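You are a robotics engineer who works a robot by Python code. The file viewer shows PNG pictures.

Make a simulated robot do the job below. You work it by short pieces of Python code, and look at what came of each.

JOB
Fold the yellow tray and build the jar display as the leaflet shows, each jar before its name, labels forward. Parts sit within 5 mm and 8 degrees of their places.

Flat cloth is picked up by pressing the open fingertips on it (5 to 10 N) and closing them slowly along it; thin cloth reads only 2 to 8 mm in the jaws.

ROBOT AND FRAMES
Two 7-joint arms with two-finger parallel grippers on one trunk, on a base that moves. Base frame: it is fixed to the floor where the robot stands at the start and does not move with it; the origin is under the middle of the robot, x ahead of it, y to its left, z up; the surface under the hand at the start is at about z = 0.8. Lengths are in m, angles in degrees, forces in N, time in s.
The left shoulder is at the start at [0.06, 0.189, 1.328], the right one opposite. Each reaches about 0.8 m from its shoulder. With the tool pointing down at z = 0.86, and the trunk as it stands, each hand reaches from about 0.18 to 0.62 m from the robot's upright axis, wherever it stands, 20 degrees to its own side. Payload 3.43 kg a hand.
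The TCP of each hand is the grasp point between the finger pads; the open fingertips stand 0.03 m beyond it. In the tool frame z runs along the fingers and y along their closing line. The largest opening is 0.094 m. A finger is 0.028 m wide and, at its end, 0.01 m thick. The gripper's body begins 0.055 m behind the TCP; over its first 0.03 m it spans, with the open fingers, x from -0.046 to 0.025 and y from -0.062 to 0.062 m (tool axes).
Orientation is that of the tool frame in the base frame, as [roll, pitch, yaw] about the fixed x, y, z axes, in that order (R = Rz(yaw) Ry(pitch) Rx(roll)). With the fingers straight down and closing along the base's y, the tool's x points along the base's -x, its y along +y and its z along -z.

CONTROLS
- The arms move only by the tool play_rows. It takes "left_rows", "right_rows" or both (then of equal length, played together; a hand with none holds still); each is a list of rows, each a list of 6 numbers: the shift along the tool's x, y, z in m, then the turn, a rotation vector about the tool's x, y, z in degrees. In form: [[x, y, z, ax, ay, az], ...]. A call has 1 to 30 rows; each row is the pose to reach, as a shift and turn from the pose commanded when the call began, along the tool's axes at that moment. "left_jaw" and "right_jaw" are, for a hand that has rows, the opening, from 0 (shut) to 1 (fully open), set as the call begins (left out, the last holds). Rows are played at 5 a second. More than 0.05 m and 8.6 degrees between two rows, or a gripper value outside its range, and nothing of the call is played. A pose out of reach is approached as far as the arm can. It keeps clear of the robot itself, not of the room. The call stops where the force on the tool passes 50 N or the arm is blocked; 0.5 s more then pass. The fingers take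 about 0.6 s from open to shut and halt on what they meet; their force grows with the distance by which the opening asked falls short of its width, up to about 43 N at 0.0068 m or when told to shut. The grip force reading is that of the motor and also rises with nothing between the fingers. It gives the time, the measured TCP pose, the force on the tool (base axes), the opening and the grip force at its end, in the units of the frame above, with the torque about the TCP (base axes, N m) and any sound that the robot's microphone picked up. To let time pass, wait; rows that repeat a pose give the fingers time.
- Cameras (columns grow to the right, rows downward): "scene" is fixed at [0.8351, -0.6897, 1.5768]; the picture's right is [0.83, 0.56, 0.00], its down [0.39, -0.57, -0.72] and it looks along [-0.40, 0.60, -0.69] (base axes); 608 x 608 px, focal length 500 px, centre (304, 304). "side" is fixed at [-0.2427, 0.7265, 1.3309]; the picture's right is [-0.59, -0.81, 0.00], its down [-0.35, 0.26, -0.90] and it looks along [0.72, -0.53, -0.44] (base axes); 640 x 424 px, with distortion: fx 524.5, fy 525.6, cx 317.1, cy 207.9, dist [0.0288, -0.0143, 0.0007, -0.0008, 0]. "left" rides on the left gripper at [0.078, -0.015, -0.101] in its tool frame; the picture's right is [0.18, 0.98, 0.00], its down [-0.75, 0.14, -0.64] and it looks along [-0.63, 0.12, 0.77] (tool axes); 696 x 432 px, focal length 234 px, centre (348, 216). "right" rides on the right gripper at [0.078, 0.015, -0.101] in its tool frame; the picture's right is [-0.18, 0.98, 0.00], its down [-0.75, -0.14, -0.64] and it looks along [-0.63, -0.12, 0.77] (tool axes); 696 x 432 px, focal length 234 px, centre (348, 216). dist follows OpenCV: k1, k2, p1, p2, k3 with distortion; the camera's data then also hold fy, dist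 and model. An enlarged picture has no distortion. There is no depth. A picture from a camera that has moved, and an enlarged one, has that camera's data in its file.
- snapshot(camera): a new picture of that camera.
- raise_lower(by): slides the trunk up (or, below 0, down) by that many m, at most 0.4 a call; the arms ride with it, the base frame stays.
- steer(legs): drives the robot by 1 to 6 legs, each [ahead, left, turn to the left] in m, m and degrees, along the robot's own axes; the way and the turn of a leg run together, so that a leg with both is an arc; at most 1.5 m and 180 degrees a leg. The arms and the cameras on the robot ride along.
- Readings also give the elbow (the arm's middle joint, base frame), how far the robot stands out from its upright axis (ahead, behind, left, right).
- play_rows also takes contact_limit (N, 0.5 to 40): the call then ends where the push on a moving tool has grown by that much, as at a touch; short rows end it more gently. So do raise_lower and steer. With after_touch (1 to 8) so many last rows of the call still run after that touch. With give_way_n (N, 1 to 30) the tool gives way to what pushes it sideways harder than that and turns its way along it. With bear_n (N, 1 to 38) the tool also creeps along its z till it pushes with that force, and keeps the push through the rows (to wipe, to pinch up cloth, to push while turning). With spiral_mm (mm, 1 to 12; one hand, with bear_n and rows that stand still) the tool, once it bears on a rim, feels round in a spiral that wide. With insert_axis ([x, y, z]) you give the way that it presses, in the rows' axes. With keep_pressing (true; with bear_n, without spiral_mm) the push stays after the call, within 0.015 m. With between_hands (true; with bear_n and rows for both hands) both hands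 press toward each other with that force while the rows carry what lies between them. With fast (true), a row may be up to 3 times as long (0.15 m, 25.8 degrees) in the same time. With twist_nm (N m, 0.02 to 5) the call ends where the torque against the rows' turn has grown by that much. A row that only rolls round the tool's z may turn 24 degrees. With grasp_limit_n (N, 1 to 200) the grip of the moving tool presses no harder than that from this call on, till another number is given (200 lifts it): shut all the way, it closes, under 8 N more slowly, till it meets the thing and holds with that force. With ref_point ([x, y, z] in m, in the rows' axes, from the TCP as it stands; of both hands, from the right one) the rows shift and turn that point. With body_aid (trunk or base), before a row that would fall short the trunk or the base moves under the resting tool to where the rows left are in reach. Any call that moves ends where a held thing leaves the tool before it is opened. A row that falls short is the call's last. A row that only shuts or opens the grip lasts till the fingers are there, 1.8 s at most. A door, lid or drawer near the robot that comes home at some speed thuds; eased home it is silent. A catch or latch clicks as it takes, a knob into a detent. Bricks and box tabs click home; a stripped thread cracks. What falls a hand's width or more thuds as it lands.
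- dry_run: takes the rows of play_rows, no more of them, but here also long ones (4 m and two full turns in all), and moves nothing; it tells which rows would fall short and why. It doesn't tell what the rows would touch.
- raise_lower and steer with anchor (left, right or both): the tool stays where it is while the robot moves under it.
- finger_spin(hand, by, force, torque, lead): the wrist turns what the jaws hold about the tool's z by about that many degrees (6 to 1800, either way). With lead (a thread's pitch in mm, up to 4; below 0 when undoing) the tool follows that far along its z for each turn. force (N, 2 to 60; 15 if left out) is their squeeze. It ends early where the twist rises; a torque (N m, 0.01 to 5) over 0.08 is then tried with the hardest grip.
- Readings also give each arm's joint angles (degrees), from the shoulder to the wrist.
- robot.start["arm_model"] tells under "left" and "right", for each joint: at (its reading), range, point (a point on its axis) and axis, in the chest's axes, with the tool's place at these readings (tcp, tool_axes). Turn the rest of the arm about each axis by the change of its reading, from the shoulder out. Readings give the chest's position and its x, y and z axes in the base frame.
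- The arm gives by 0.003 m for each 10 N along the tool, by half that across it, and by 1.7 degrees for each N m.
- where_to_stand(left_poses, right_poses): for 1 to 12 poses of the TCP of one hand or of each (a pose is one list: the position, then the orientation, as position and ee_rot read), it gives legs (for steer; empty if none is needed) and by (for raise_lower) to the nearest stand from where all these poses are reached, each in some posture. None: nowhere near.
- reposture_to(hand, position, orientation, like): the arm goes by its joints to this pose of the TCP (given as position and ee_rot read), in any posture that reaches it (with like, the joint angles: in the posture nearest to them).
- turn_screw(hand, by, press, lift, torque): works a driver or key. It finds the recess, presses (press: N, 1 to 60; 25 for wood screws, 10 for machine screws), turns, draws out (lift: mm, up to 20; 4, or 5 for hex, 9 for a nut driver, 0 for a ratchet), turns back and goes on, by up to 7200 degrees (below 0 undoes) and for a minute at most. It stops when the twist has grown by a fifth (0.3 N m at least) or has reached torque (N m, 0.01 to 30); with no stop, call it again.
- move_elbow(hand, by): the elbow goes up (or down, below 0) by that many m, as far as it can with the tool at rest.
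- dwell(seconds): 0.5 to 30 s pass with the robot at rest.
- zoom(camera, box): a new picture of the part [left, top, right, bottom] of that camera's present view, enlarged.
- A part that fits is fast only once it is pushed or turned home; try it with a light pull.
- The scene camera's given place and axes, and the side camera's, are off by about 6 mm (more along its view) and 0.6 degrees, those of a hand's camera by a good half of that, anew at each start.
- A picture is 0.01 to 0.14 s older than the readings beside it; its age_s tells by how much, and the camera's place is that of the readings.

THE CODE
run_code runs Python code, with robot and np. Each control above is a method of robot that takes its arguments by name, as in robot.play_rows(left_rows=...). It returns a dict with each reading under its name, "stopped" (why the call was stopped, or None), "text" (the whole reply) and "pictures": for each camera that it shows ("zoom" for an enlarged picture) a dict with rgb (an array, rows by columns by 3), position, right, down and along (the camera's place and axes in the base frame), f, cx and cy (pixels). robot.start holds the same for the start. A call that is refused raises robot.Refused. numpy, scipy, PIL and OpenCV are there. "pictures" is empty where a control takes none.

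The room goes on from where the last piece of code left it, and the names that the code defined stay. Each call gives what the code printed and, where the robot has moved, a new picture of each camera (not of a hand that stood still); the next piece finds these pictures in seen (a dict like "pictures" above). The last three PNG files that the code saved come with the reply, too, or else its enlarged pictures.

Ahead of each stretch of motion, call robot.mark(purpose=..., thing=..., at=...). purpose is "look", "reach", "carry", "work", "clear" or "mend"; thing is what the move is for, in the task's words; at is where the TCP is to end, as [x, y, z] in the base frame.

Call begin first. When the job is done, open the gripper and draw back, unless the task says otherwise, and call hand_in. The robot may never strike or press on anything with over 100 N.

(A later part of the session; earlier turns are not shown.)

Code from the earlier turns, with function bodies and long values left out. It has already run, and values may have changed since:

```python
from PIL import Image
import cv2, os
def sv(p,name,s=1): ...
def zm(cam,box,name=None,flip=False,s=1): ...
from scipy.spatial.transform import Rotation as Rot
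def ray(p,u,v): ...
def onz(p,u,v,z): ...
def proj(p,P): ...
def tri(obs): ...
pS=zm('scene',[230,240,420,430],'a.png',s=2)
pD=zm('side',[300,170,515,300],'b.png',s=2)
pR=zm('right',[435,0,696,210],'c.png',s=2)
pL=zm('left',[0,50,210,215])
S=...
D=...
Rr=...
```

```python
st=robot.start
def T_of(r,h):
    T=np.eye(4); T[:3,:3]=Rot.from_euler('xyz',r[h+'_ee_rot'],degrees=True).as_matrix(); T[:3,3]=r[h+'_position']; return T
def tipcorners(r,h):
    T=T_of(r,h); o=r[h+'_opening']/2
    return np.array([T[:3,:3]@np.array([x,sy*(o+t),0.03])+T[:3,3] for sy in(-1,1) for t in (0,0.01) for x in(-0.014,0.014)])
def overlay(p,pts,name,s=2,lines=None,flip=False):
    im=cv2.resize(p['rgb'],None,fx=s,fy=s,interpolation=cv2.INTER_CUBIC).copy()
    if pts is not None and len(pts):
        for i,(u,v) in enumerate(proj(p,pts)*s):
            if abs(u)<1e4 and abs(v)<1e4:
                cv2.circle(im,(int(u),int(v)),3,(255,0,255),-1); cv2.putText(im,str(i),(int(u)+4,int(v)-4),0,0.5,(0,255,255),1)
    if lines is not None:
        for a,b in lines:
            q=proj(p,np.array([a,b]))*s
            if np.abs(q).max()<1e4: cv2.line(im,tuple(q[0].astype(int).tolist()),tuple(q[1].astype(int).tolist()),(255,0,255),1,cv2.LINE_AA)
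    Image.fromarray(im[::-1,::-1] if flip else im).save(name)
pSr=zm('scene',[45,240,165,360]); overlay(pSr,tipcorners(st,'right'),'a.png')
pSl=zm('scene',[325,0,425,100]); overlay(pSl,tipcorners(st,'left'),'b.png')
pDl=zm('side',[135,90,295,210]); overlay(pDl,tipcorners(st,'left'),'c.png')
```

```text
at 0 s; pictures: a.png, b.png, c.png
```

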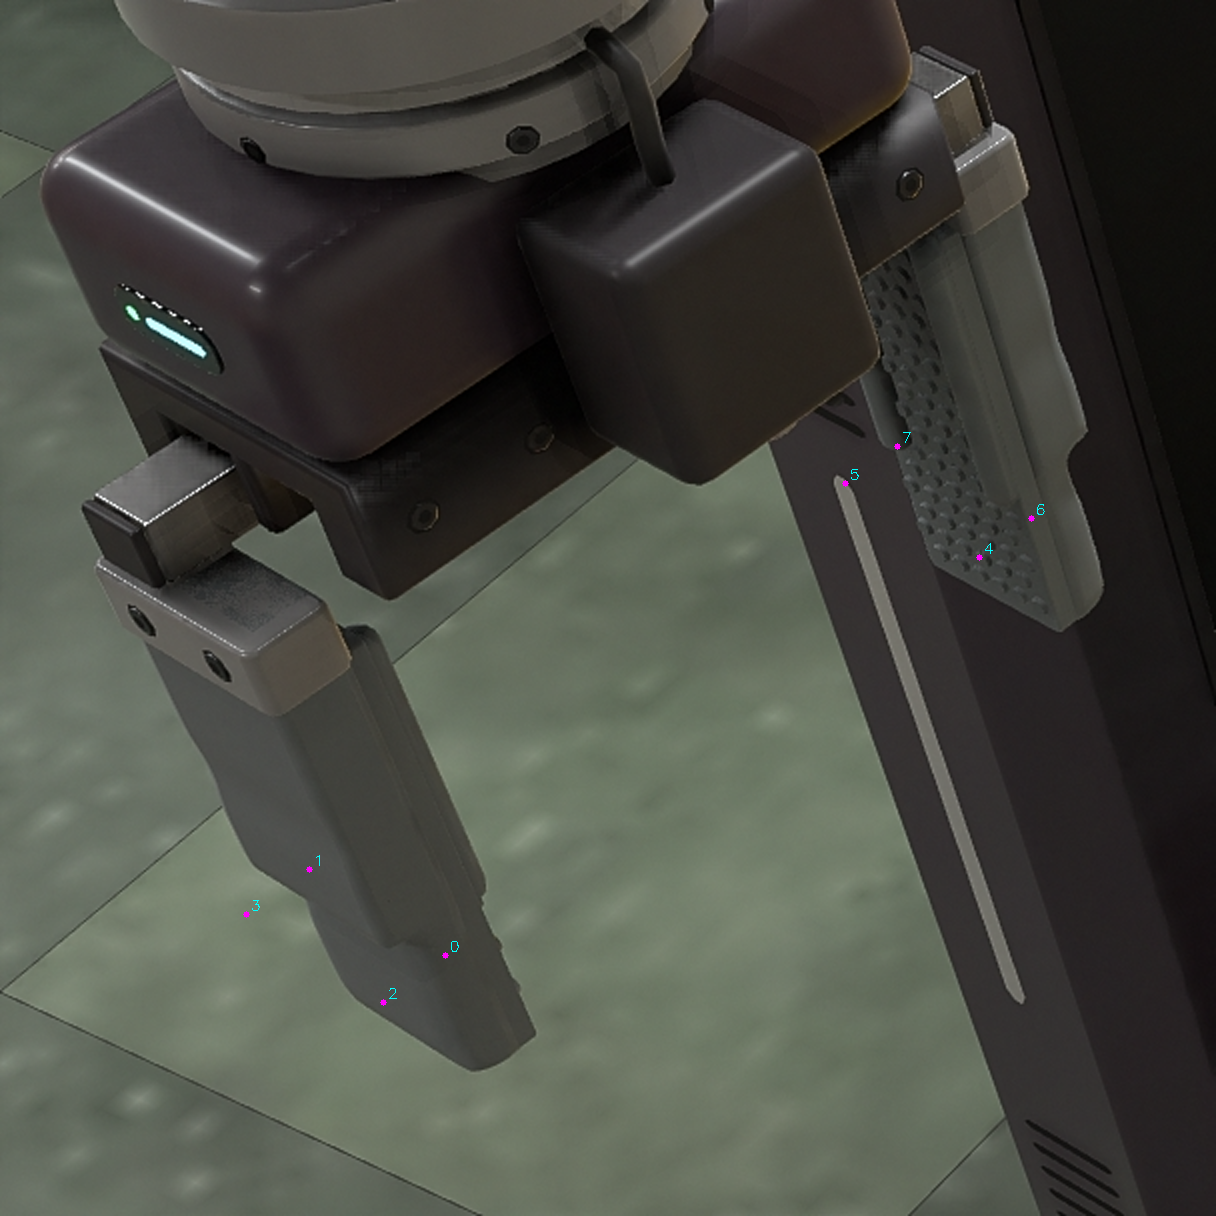

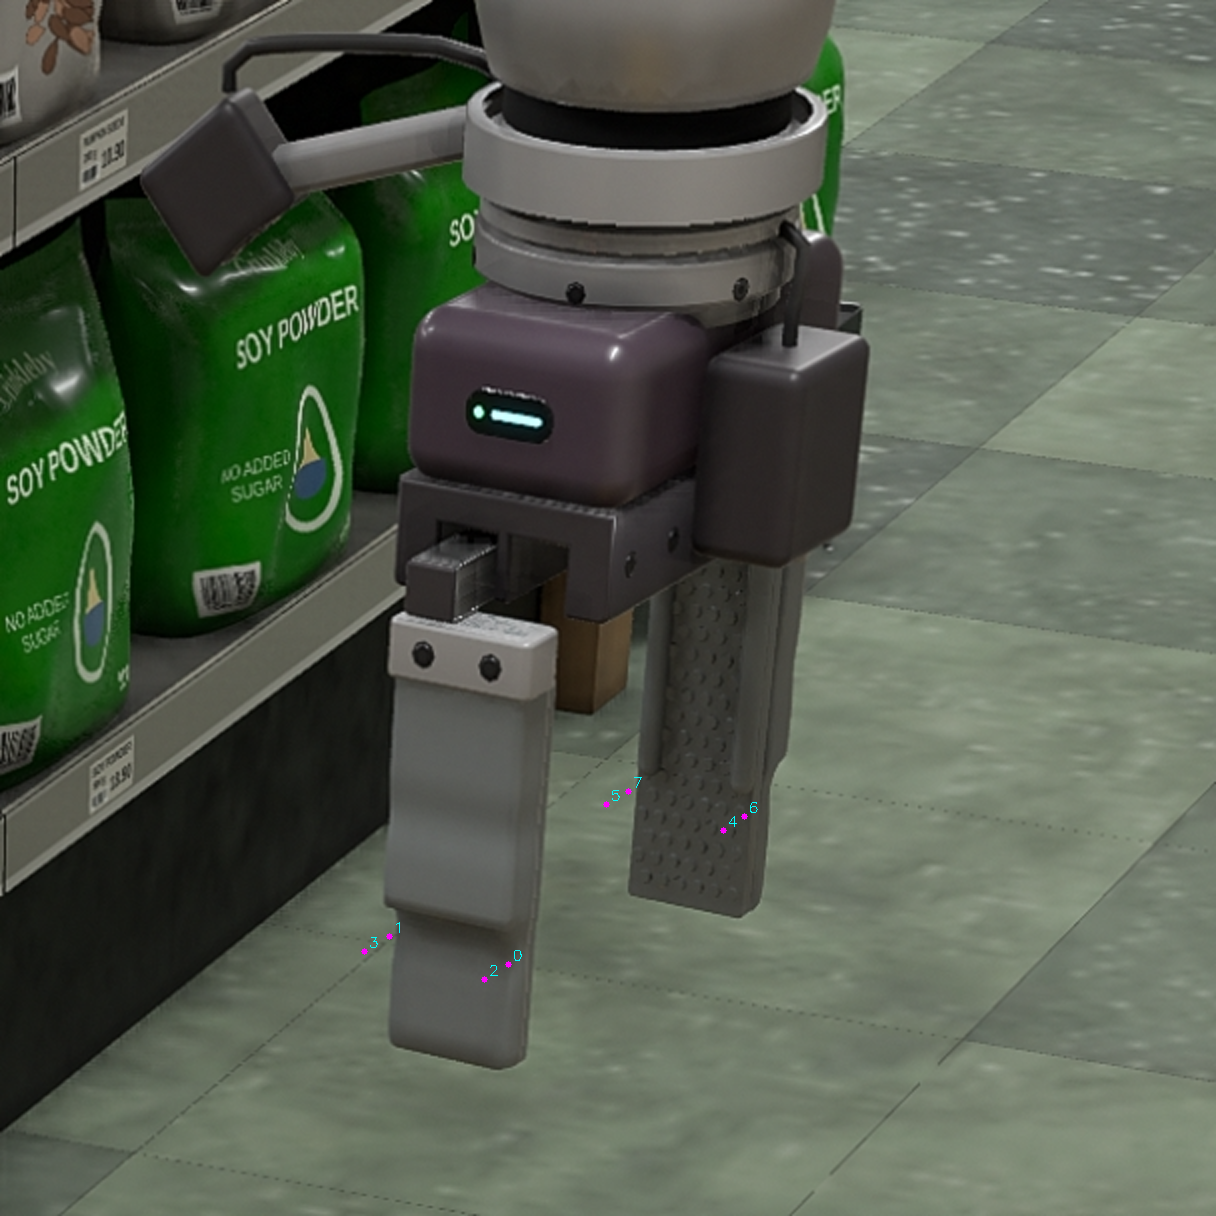

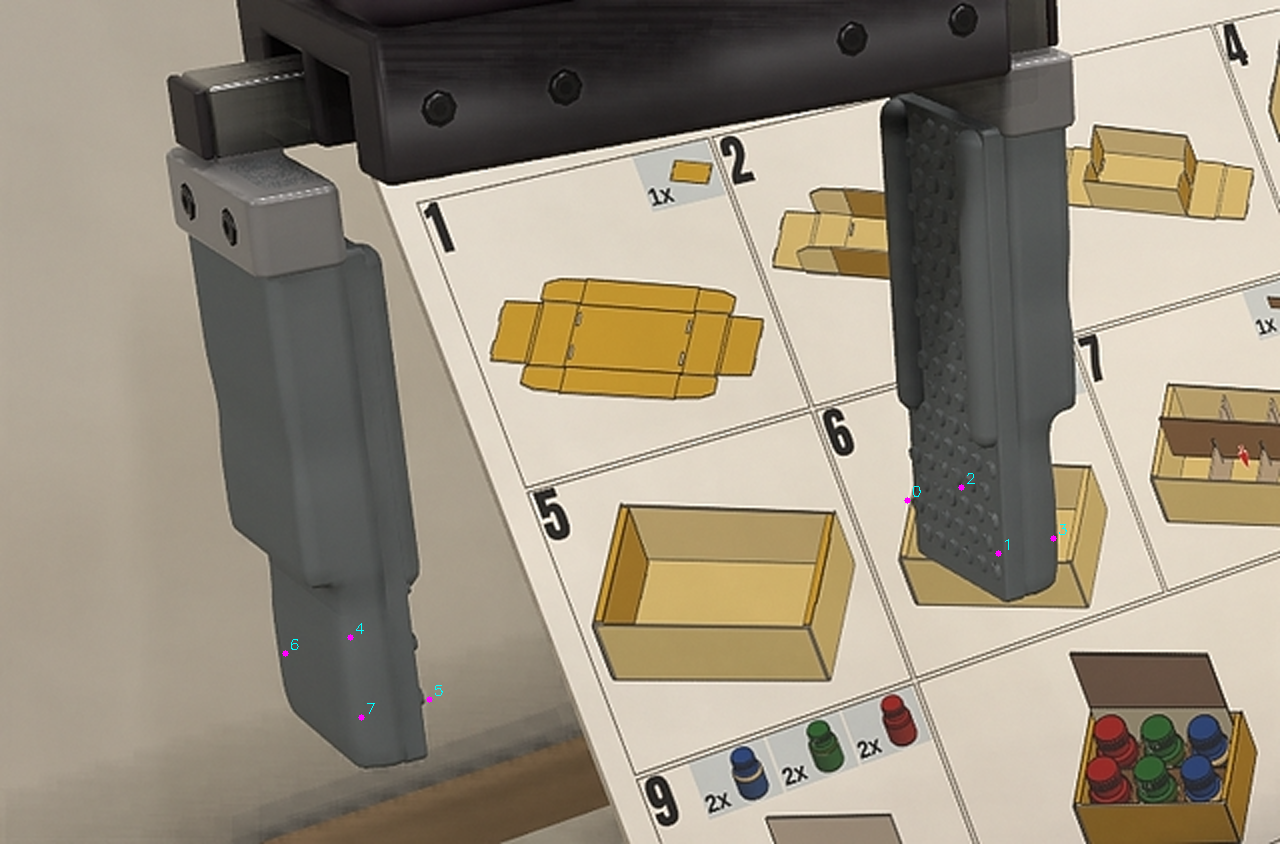

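```python
pRf=zm('right',[225,130,475,285]); overlay(pRf,tipcorners(st,'right'),'a.png')
pLf=zm('left',[225,130,475,285]); overlay(pLf,tipcorners(st,'left'),'b.png')
```

```text
at 0 s; pictures: a.png, b.png
```

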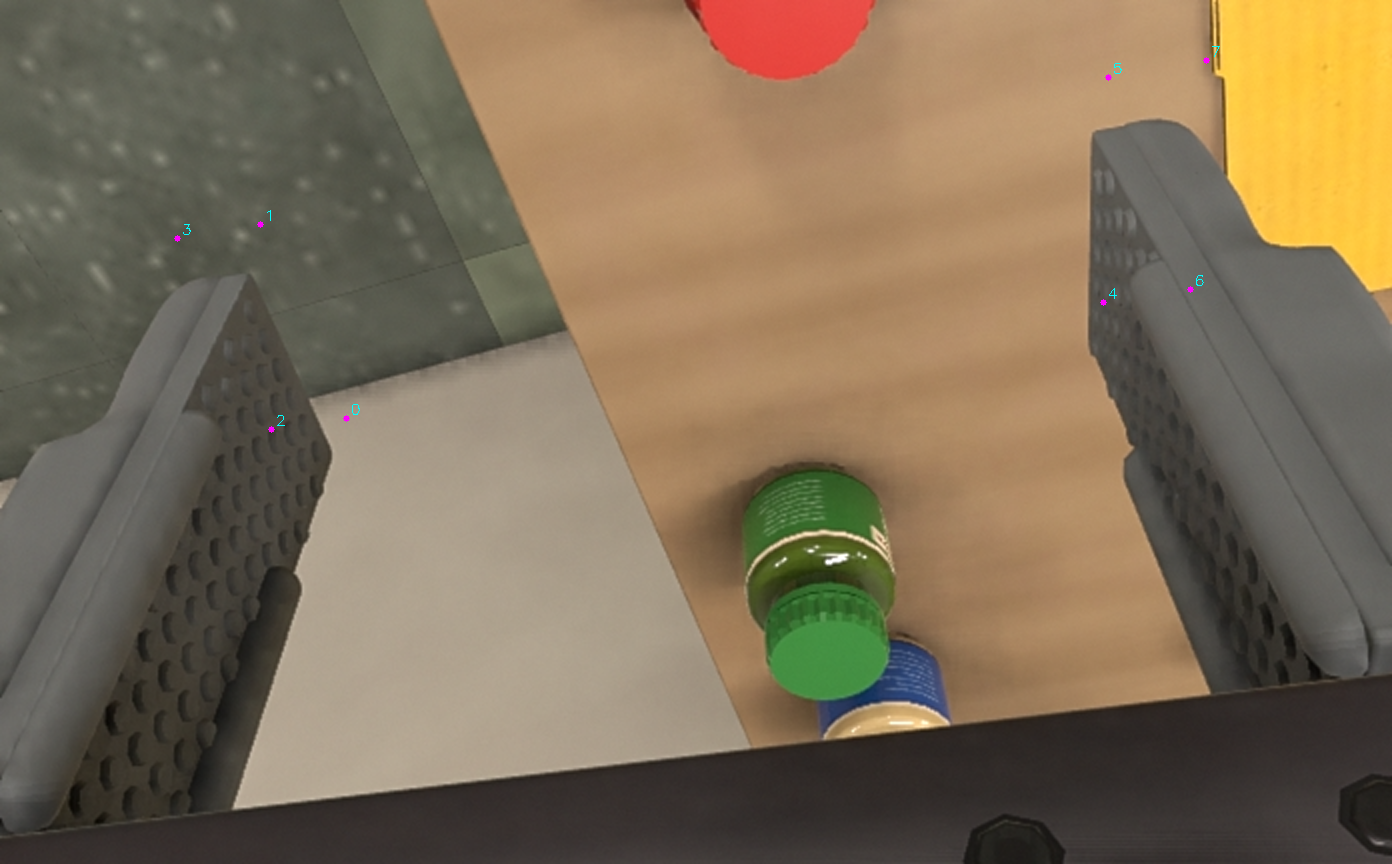

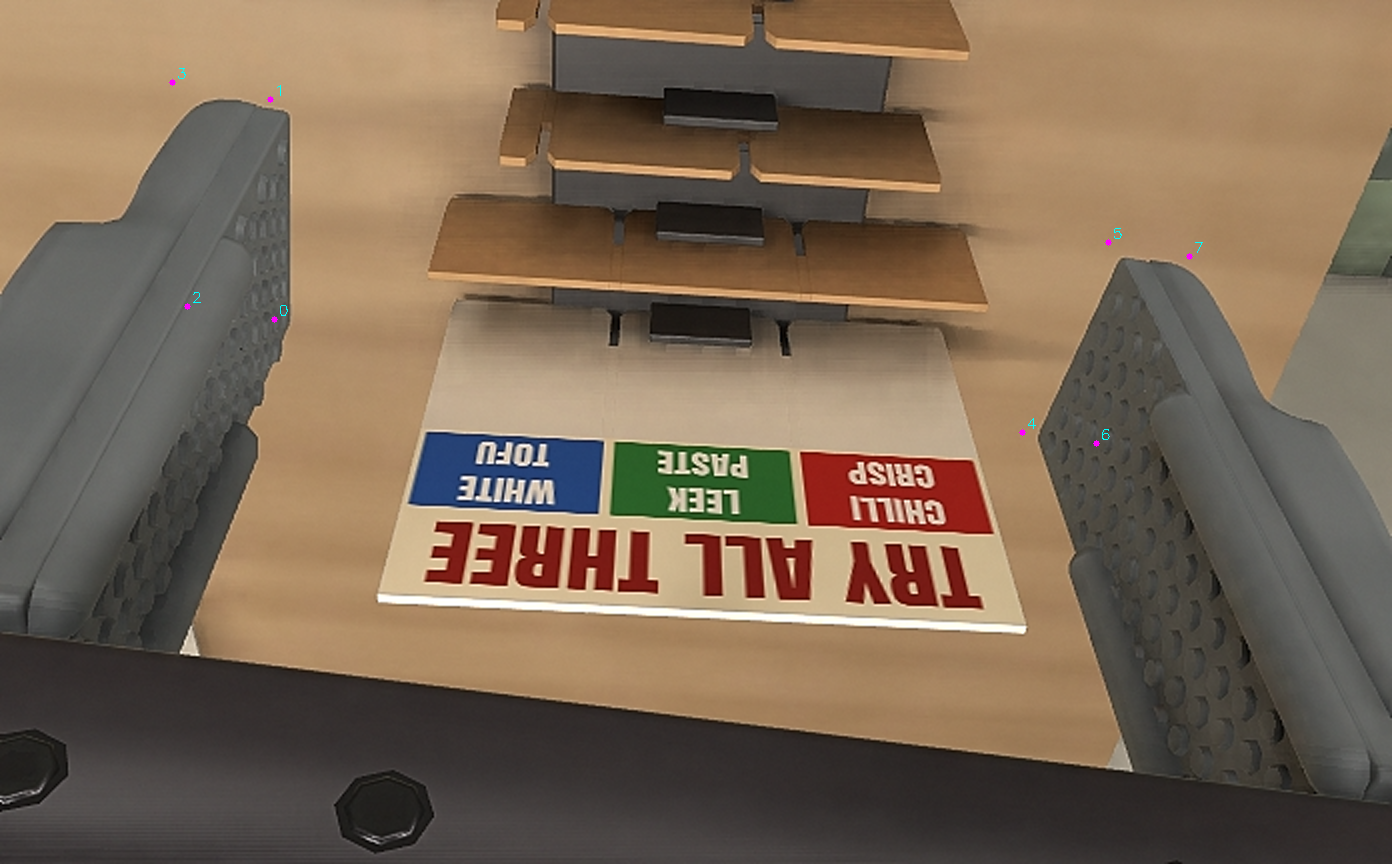

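```python
pSk=zm('scene',[360,120,465,225]); overlay(pSk,None,'a.png')
pDk=zm('side',[55,215,265,420]); overlay(pDk,None,'b.png')
pLk=zm('left',[280,100,430,255]); overlay(pLk,None,'c.png')
```

```text
at 0 s; pictures: a.png, b.png, c.png
```

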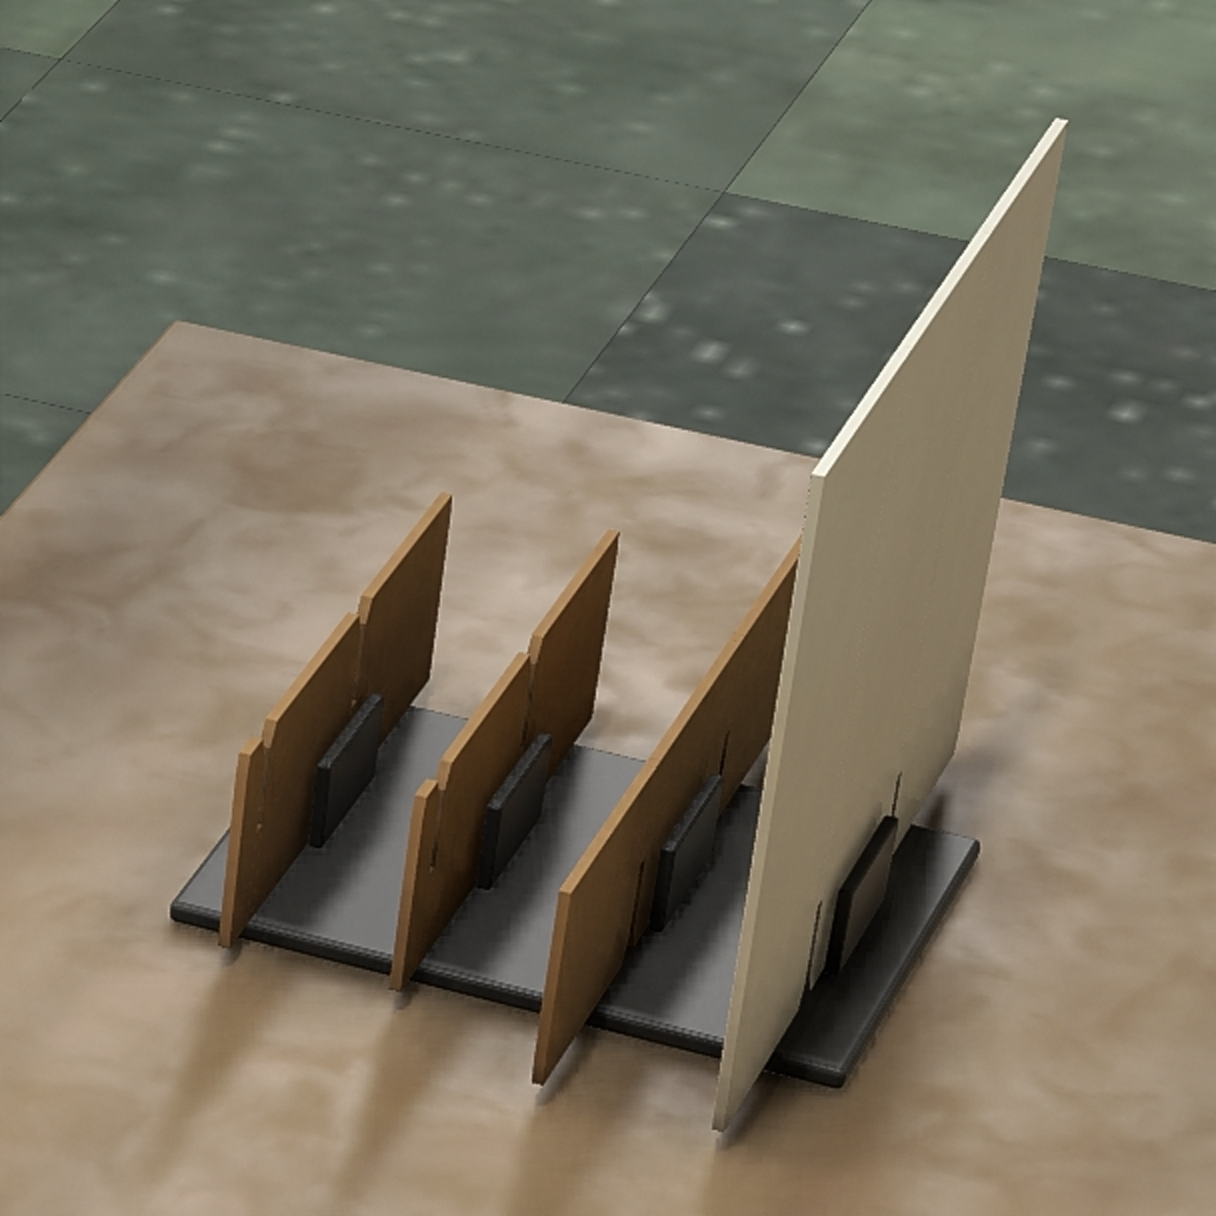

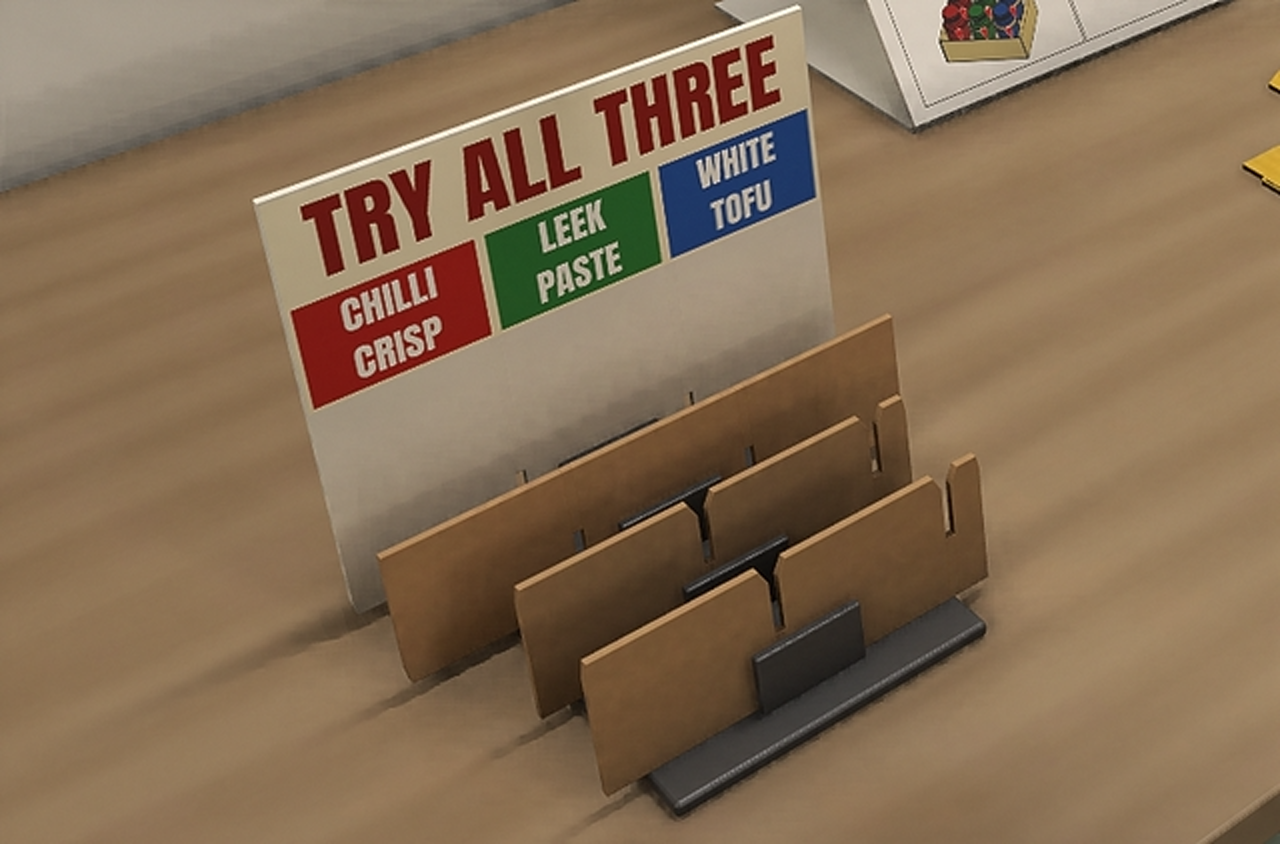

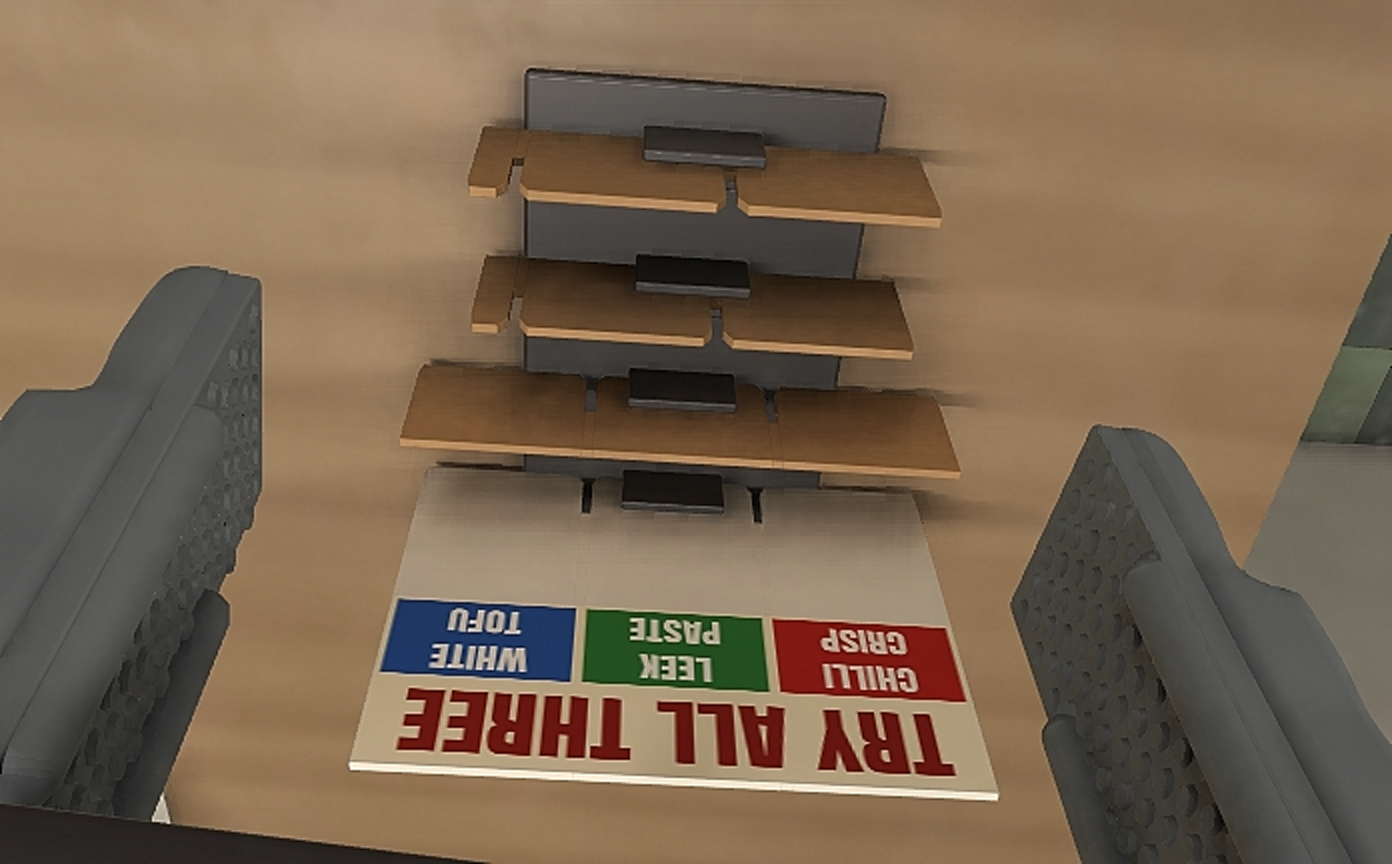

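```python
from scipy.optimize import least_squares
Ll=dict(bNL=(527,301),bFL=(745,691),bFR=(213,655),wNL=(411,98),wFL=(805,804),wFR=(314,772),fLN=(935,359),fLF=(1057,698),sLN=(572,411),sLF=(685,610),sRF=(148,571))
OBS=[] # (cam, pic, Ttool or None, key or xyz, u,v, sigma_px)
TL0=T_of(st,'left');TR0=T_of(st,'right')
def addobs(cam,p,d,T=None,sig=0.7,s=2):
    pp={k:v for k,v in p.items() if k!='rgb'}
    for k,(u,v) in d.items(): OBS.append((cam,pp,T,k,(u+0.5)/s-0.5,(v+0.5)/s-0.5,sig))
addobs('scene',pS,S);addobs('side',pD,D);addobs('right',pR,Rr,TR0);addobs('left',pL,Ll,TL0)
addobs('scene',pSk,dict(hL=(1061,121),hR=(819,474),lR=(566,893),s1L=(447,494),s1R=(246,752),s2L=(614,531),s2R=(422,795)),sig=1)
addobs('side',pDk,dict(hL=(255,201),hR=(798,7),lR=(889,316),lL=(380,556),s1L=(583,662),s1R=(973,455),s2L=(517,589),s2R=(899,396)))
addobs('left',pLk,dict(hL=(998,796),hR=(350,766),lR=(401,442),lL=(960,474),s1L=(941,222),s1R=(469,190),s2L=(913,355),s2R=(472,327)),TL0)
TIP={}
def addtip(cam,p,r,h,d,T=None,sig=1.5,s=2):
    pp={k:v for k,v in p.items() if k!='rgb'}
    for i,(u,v) in d.items():
        OBS.append((cam,pp,T,('tip',T_of(r,h),r[h+'_opening']/2,i),(u+0.5)/s-0.5,(v+0.5)/s-0.5,sig))
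addtip('scene',pSr,st,'right',{0:(536,1035),4:(1060,632),5:(934,561)},sig=2.5)
addtip('scene',pSl,st,'left',{4:(745,918),5:(628,893),0:(527,1058)},sig=2)
addtip('side',pDl,st,'left',{0:(918,553),1:(1006,601),5:(427,757)},sig=2)
addtip('right',pRf,st,'right',{0:(332,455),1:(247,273),4:(1089,349),5:(1092,131)},TR0,sig=2)
addtip('left',pLf,st,'left',{0:(289,326),1:(289,112),4:(1038,439),5:(1125,258)},TL0,sig=2)
CAMS=['scene','side','left','right']
def corr(p,c,T=None):
    q=dict(p)
    M=np.c_[p['right'],p['down'],p['along']]
    U,_,Vt=np.linalg.svd(M); M=U@Vt
    M2=M@Rot.from_rotvec(c[3:6]).as_matrix()
    q['position']=np.array(p['position'])+M@c[:3]
    q['right'],q['down'],q['along']=M2.T
    return q
flat=[k for k in S]
def BA(verbose=True):
    global CAL,PTS,TIPP
    keys=sorted({o[3] for o in OBS if isinstance(o[3],str)})
    X0=[]
    for k in keys:
        ob=[(o[1],o[4],o[5]) for o in OBS if isinstance(o[3],str) and o[3]==k]
        X0.append(tri(ob)[0])
    x0=np.r_[np.zeros(24),0,0,0,np.ravel(X0)]
    def f(x):
        r=[]
        cal={c:x[6*i:6*i+6] for i,c in enumerate(CAMS)}
        tp=x[24:27]; P=dict(zip(keys,x[27:].reshape(-1,3)))
        cache={}
        for cam,p,T,k,u,v,sg in OBS:
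            if id(p) not in cache: cache[id(p)]=corr(p,cal[cam])
            q=cache[id(p)]
            if isinstance(k,str): X=P[k]
            elif k[0]=='tip':
                _,Th,o,i=k; sy=-1 if i<4 else 1; sx=-1 if i%2==0 else 1
                X=Th[:3,:3]@np.array([sx*(0.014+tp[0]),sy*(o+tp[1]),0.03+tp[2]])+Th[:3,3]
            else: X=np.array(k[1])
            r+=list((proj(q,X)[0]-[u,v])/sg)
        for c in CAMS:
            s=1 if c in('scene','side') else 0.55
            r+=list(cal[c][:3]/(np.array([0.004,0.004,0.007])*s))+list(cal[c][3:]/np.radians(0.45*s))
        r+=list(tp/0.0007)
        zb=np.mean([P[k][2] for k in ('bNR','bNL','bFL','bFR','sRN','sRF','sLN','sLF')])
        r+=[(P[k][2]-zb)/0.0003 for k in ('bNR','bNL','bFL','bFR','sRN','sRF','sLN','sLF')]
        return np.array(r)
    s=least_squares(f,x0,x_scale=0.001,loss='soft_l1',f_scale=2)
    x=s.x
    CAL={c:x[6*i:6*i+6] for i,c in enumerate(CAMS)}; TIPP=x[24:27]; PTS=dict(zip(keys,x[27:].reshape(-1,3)))
    if verbose:
        print('rms',np.sqrt(np.mean(s.fun**2)),'tip',TIPP)
        for c in CAMS: print(c,CAL[c][:3]*1000,np.degrees(CAL[c][3:]))
    return s
s=BA()
for k,v in PTS.items(): print(k,v)
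```

```text
rms 0.5302919246459483 tip [-0.0002  0.0008  0.0001]
scene [ -1.3208  -4.4309 -13.0398] [ 0.3763 -0.4194  0.4115]
side [ 0.5209 -6.735   0.7658] [ 0.0477 -0.1211  0.2872]
left [-1.7529 -1.2326 -2.4434] [-0.1791 -0.0109 -0.1069]
right [ 1.0174 -4.338  -2.8435] [0.1772 0.2365 0.0632]
bFL [0.5123 0.0852 0.8036]
bFR [ 0.5338 -0.1271  0.8036]
bNL [0.3563 0.07   0.8037]
bNR [ 0.3781 -0.143   0.8038]
fLF [0.4903 0.2161 0.804 ]
fLN [0.3505 0.2019 0.8038]
fRF [ 0.5392 -0.2586  0.8036]
fRN [ 0.399  -0.2733  0.8029]
hL [0.4199 0.6411 0.9771]
hR [0.4433 0.4467 0.9769]
lL [0.3782 0.6359 0.8619]
lR [0.4022 0.4418 0.8608]
s1L [0.2928 0.6001 0.8615]
s1R [0.3097 0.4568 0.8613]
s2L [0.3373 0.6055 0.8614]
s2R [0.3544 0.462  0.8614]
sLF [0.4746 0.0764 0.804 ]
sLN [0.3943 0.0684 0.8039]
sRF [ 0.4952 -0.1258  0.8039]
sRN [ 0.4149 -0.1337  0.8038]
wFL [0.5724 0.0903 0.8034]
wFR [ 0.5937 -0.1198  0.8035]
wNL [0.2964 0.0622 0.8027]
wNR [ 0.3176 -0.1474  0.8025]
at 0 s; pictures: none, as the robot has not moved
```

```python
def Z(cam,box):
    p=zm(cam,box); return corr(p,CAL[cam])
def rect(p,O,U,V,ur,vr,ppm=3000):
    # image: columns along U, rows along -V
    us=np.arange(ur[0],ur[1],1/ppm); vs=np.arange(vr[1],vr[0],-1/ppm)
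    uu,vv=np.meshgrid(us,vs)
    P=O+uu[...,None]*U+vv[...,None]*V
    q=proj(p,P.reshape(-1,3)).reshape(*uu.shape,2).astype(np.float32)
    return cv2.remap(p['rgb'],q[...,0],q[...,1],cv2.INTER_CUBIC)
def grid(im,ur,vr,ppm,step=0.01):
    im=im.copy()
    for u in np.arange(np.ceil(ur[0]/step)*step,ur[1],step):
        c=int(round((u-ur[0])*ppm)); big=round(u/step)%5==0
        cv2.line(im,(c,0),(c,14 if big else 7),(0,255,255),1)
        if big: cv2.putText(im,'%d'%round(u*1000),(c+2,26),0,0.45,(0,255,255),1)
        for v in np.arange(np.ceil(vr[0]/step)*step,vr[1],step):
            r=int(round((vr[1]-v)*ppm)); cv2.circle(im,(c,r),2 if big and round(v/step)%5==0 else 0,(0,0,255),-1)
    for v in np.arange(np.ceil(vr[0]/step)*step,vr[1],step):
        r=int(round((vr[1]-v)*ppm)); big=round(v/step)%5==0
        cv2.line(im,(0,r),(14 if big else 7,r),(0,255,255),1)
        if big: cv2.putText(im,'%d'%round(v*1000),(16,r+4),0,0.45,(0,255,255),1)
    return im
C0=np.mean([PTS[k] for k in('bFL','bFR','bNL','bNR')],0)
vv=PTS['fLF']+PTS['fLN']-PTS['fRF']-PTS['fRN']; yaw0=np.degrees(np.arctan2(-vv[0],vv[1])); print(C0,yaw0)
U0=np.array([np.cos(np.radians(yaw0)),np.sin(np.radians(yaw0)),0]);V0=np.array([-U0[1],U0[0],0])
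for k in flat: print(k,((PTS[k]-C0)@np.c_[U0,V0]*1000).round(1))
q=corr(pS,CAL['scene'])
Image.fromarray(grid(rect(q,C0,-V0,U0,(-.26,.26),(-.16,.16),3000),(-.26,.26),(-.16,.16),3000)).save('a.png')
q=Z('scene',[235,335,340,425]); overlay(q,None,'b.png')
q=Z('side',[300,220,440,295]); overlay(q,None,'c.png')
```

```text
[ 0.4451 -0.0287  0.8037] 5.851627967500819
bNR [ -78.4 -106.9]
bNL [-78.3 107.3]
bFL [ 78.5 106.5]
bFR [  78.2 -106.9]
wNR [-138.9 -105.1]
wNL [-138.6  105.7]
wFL [138.7 105.4]
wFR [ 138.6 -105.7]
fRN [ -70.8 -238.6]
fRF [  70.2 -238.3]
fLN [-70.6 239.1]
fLF [ 69.9 238.9]
sRN [ -40.8 -101.4]
sRF [  39.9 -101.7]
sLN [-40.6 101.8]
sLF [ 40.1 101.6]
at 0 s; pictures: a.png, b.png, c.png
```

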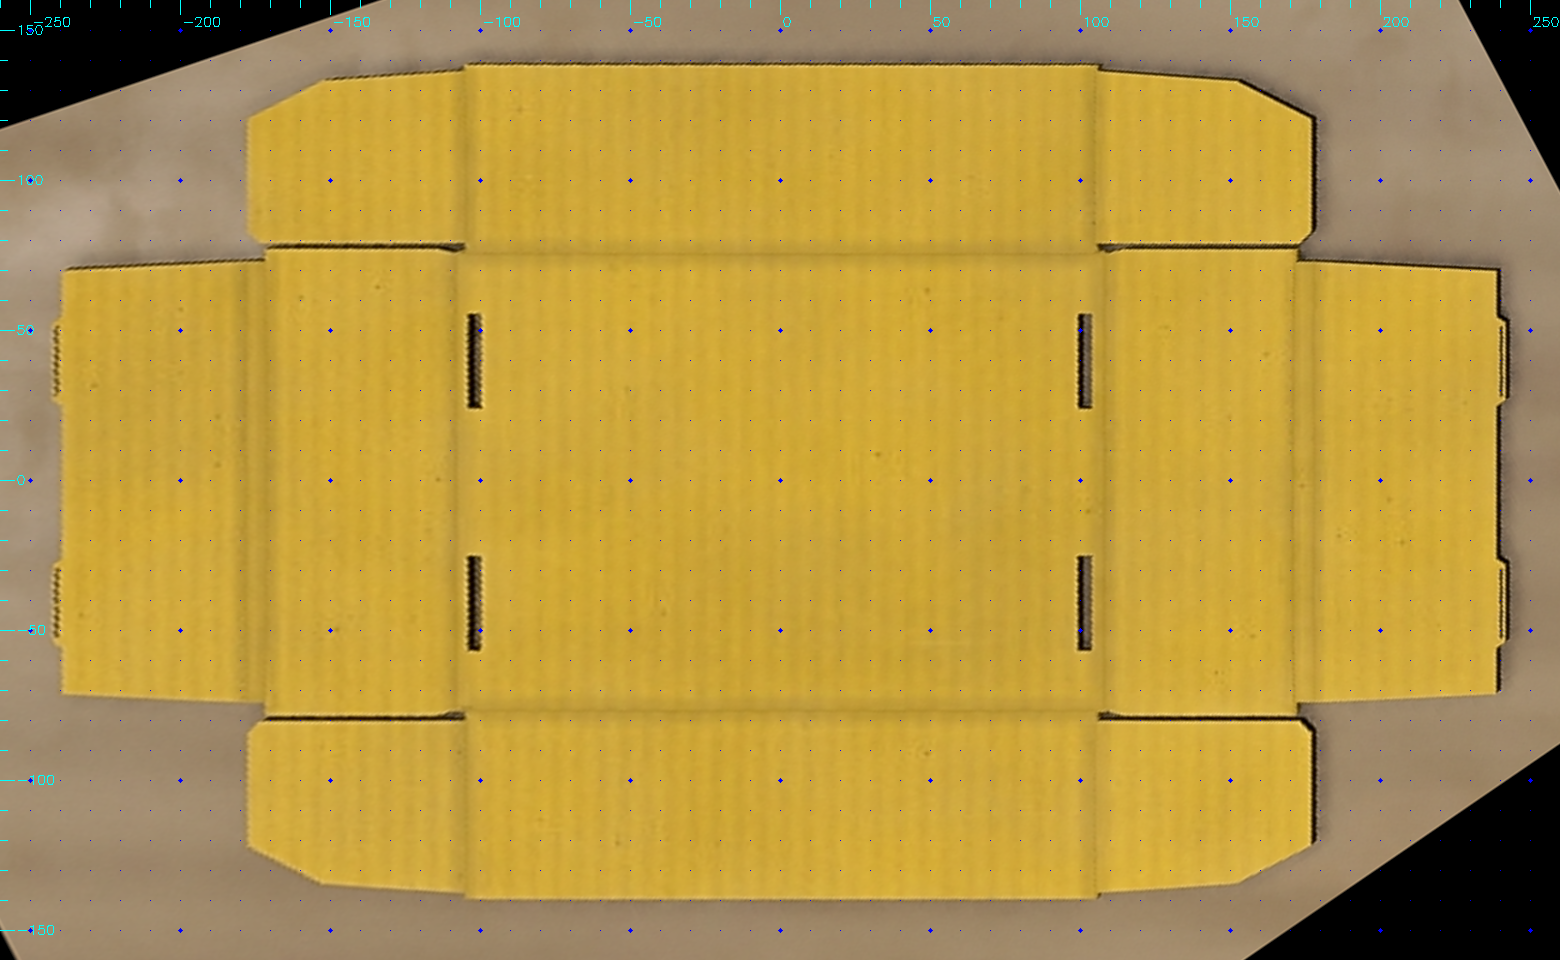

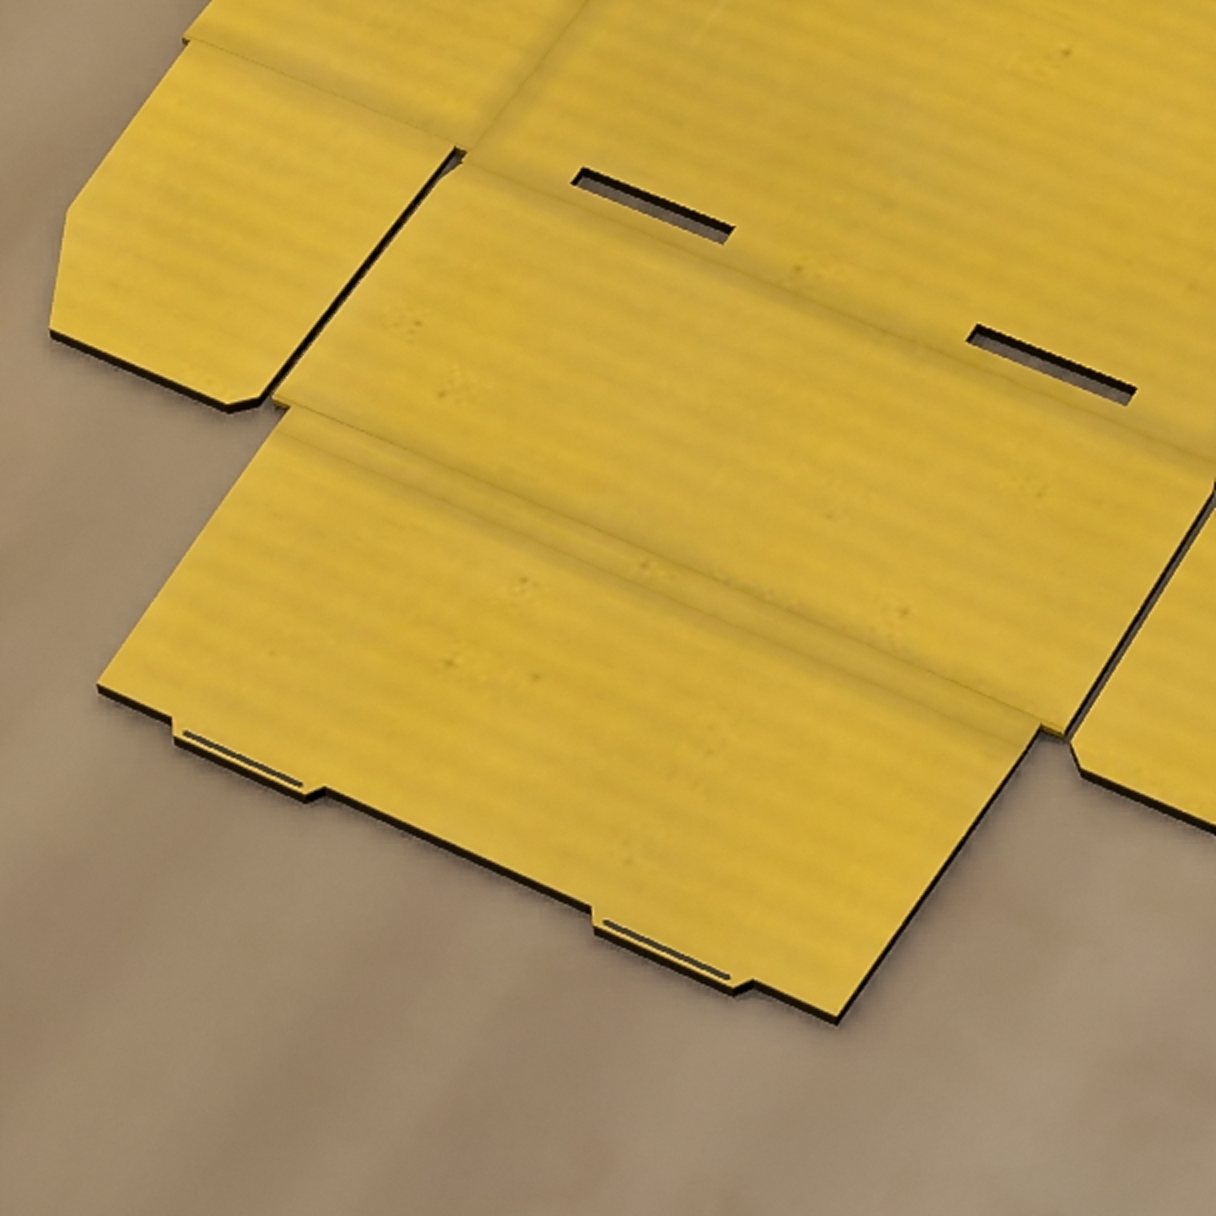

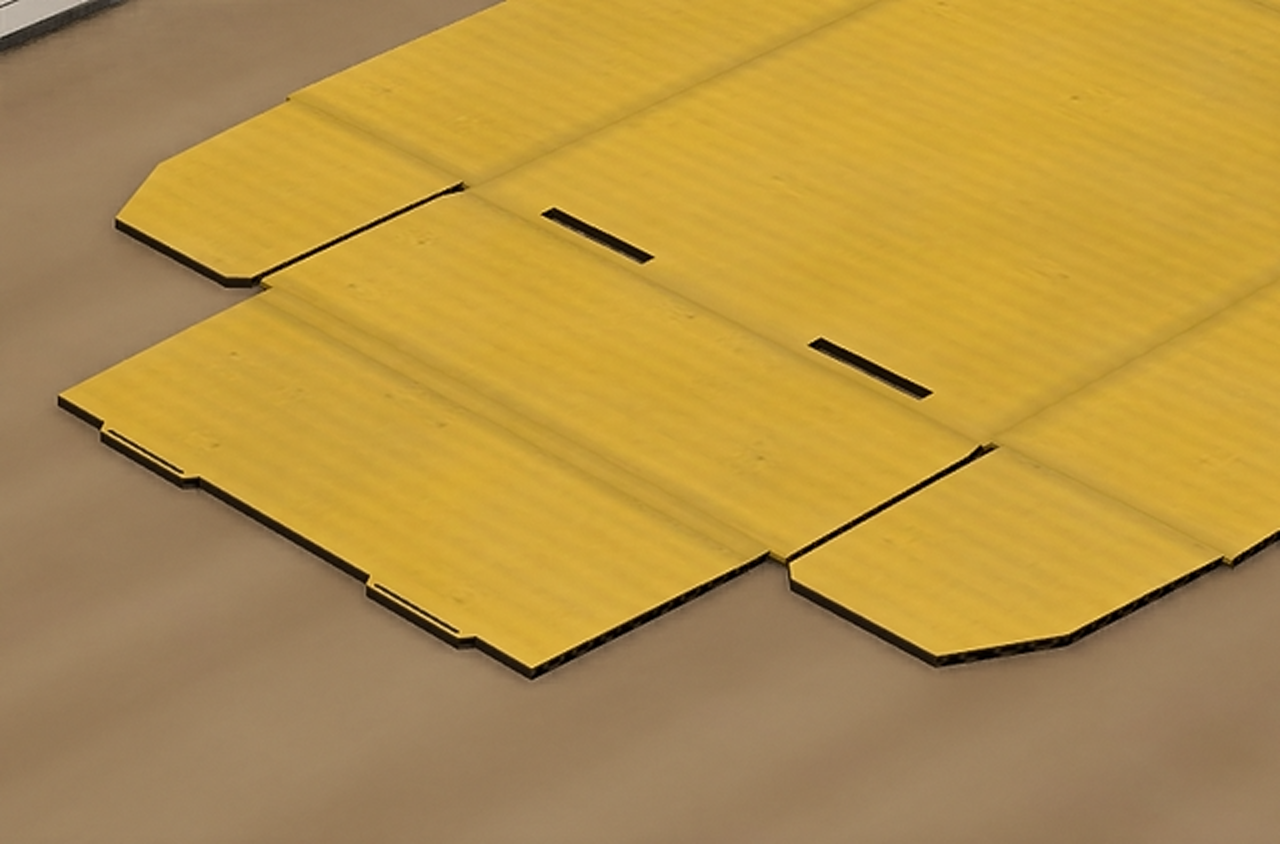

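```python
JS={}
boxes={'R1':(178,414),'G1':(284,498),'B1':(347,526),'B2':(439,554),'G2':(395,425),'R2':(462,433)}
for k,(u,v) in boxes.items(): JS[k]=Z('scene',[u-50,v-50,u+50,v+50])
def mosaic(ims,name,cols=3):
    h=max(i.shape[0] for i in ims);w=max(i.shape[1] for i in ims)
    rows=(len(ims)+cols-1)//cols
    M=np.zeros((rows*h,cols*w,3),np.uint8)
    for n,i in enumerate(ims): M[n//cols*h:n//cols*h+i.shape[0],n%cols*w:n%cols*w+i.shape[1]]=i
    Image.fromarray(M).save(name)
mosaic([JS[k]['rgb'] for k in boxes],'a.png')
JD={}
JD['a']=Z('side',[340,112,446,182]);JD['b']=Z('side',[405,112,511,182]);JD['c']=Z('side',[497,145,603,215])
JR={}
JR['a']=Z('right',[307,82,423,154]);JR['b']=Z('right',[315,200,431,272])
mosaic([JD['a']['rgb'],JD['b']['rgb'],JD['c']['rgb'],JR['a']['rgb'][::-1,::-1],JR['b']['rgb'][::-1,::-1]],'b.png',cols=2)
```

```text
at 0 s; pictures: a.png, b.png
```

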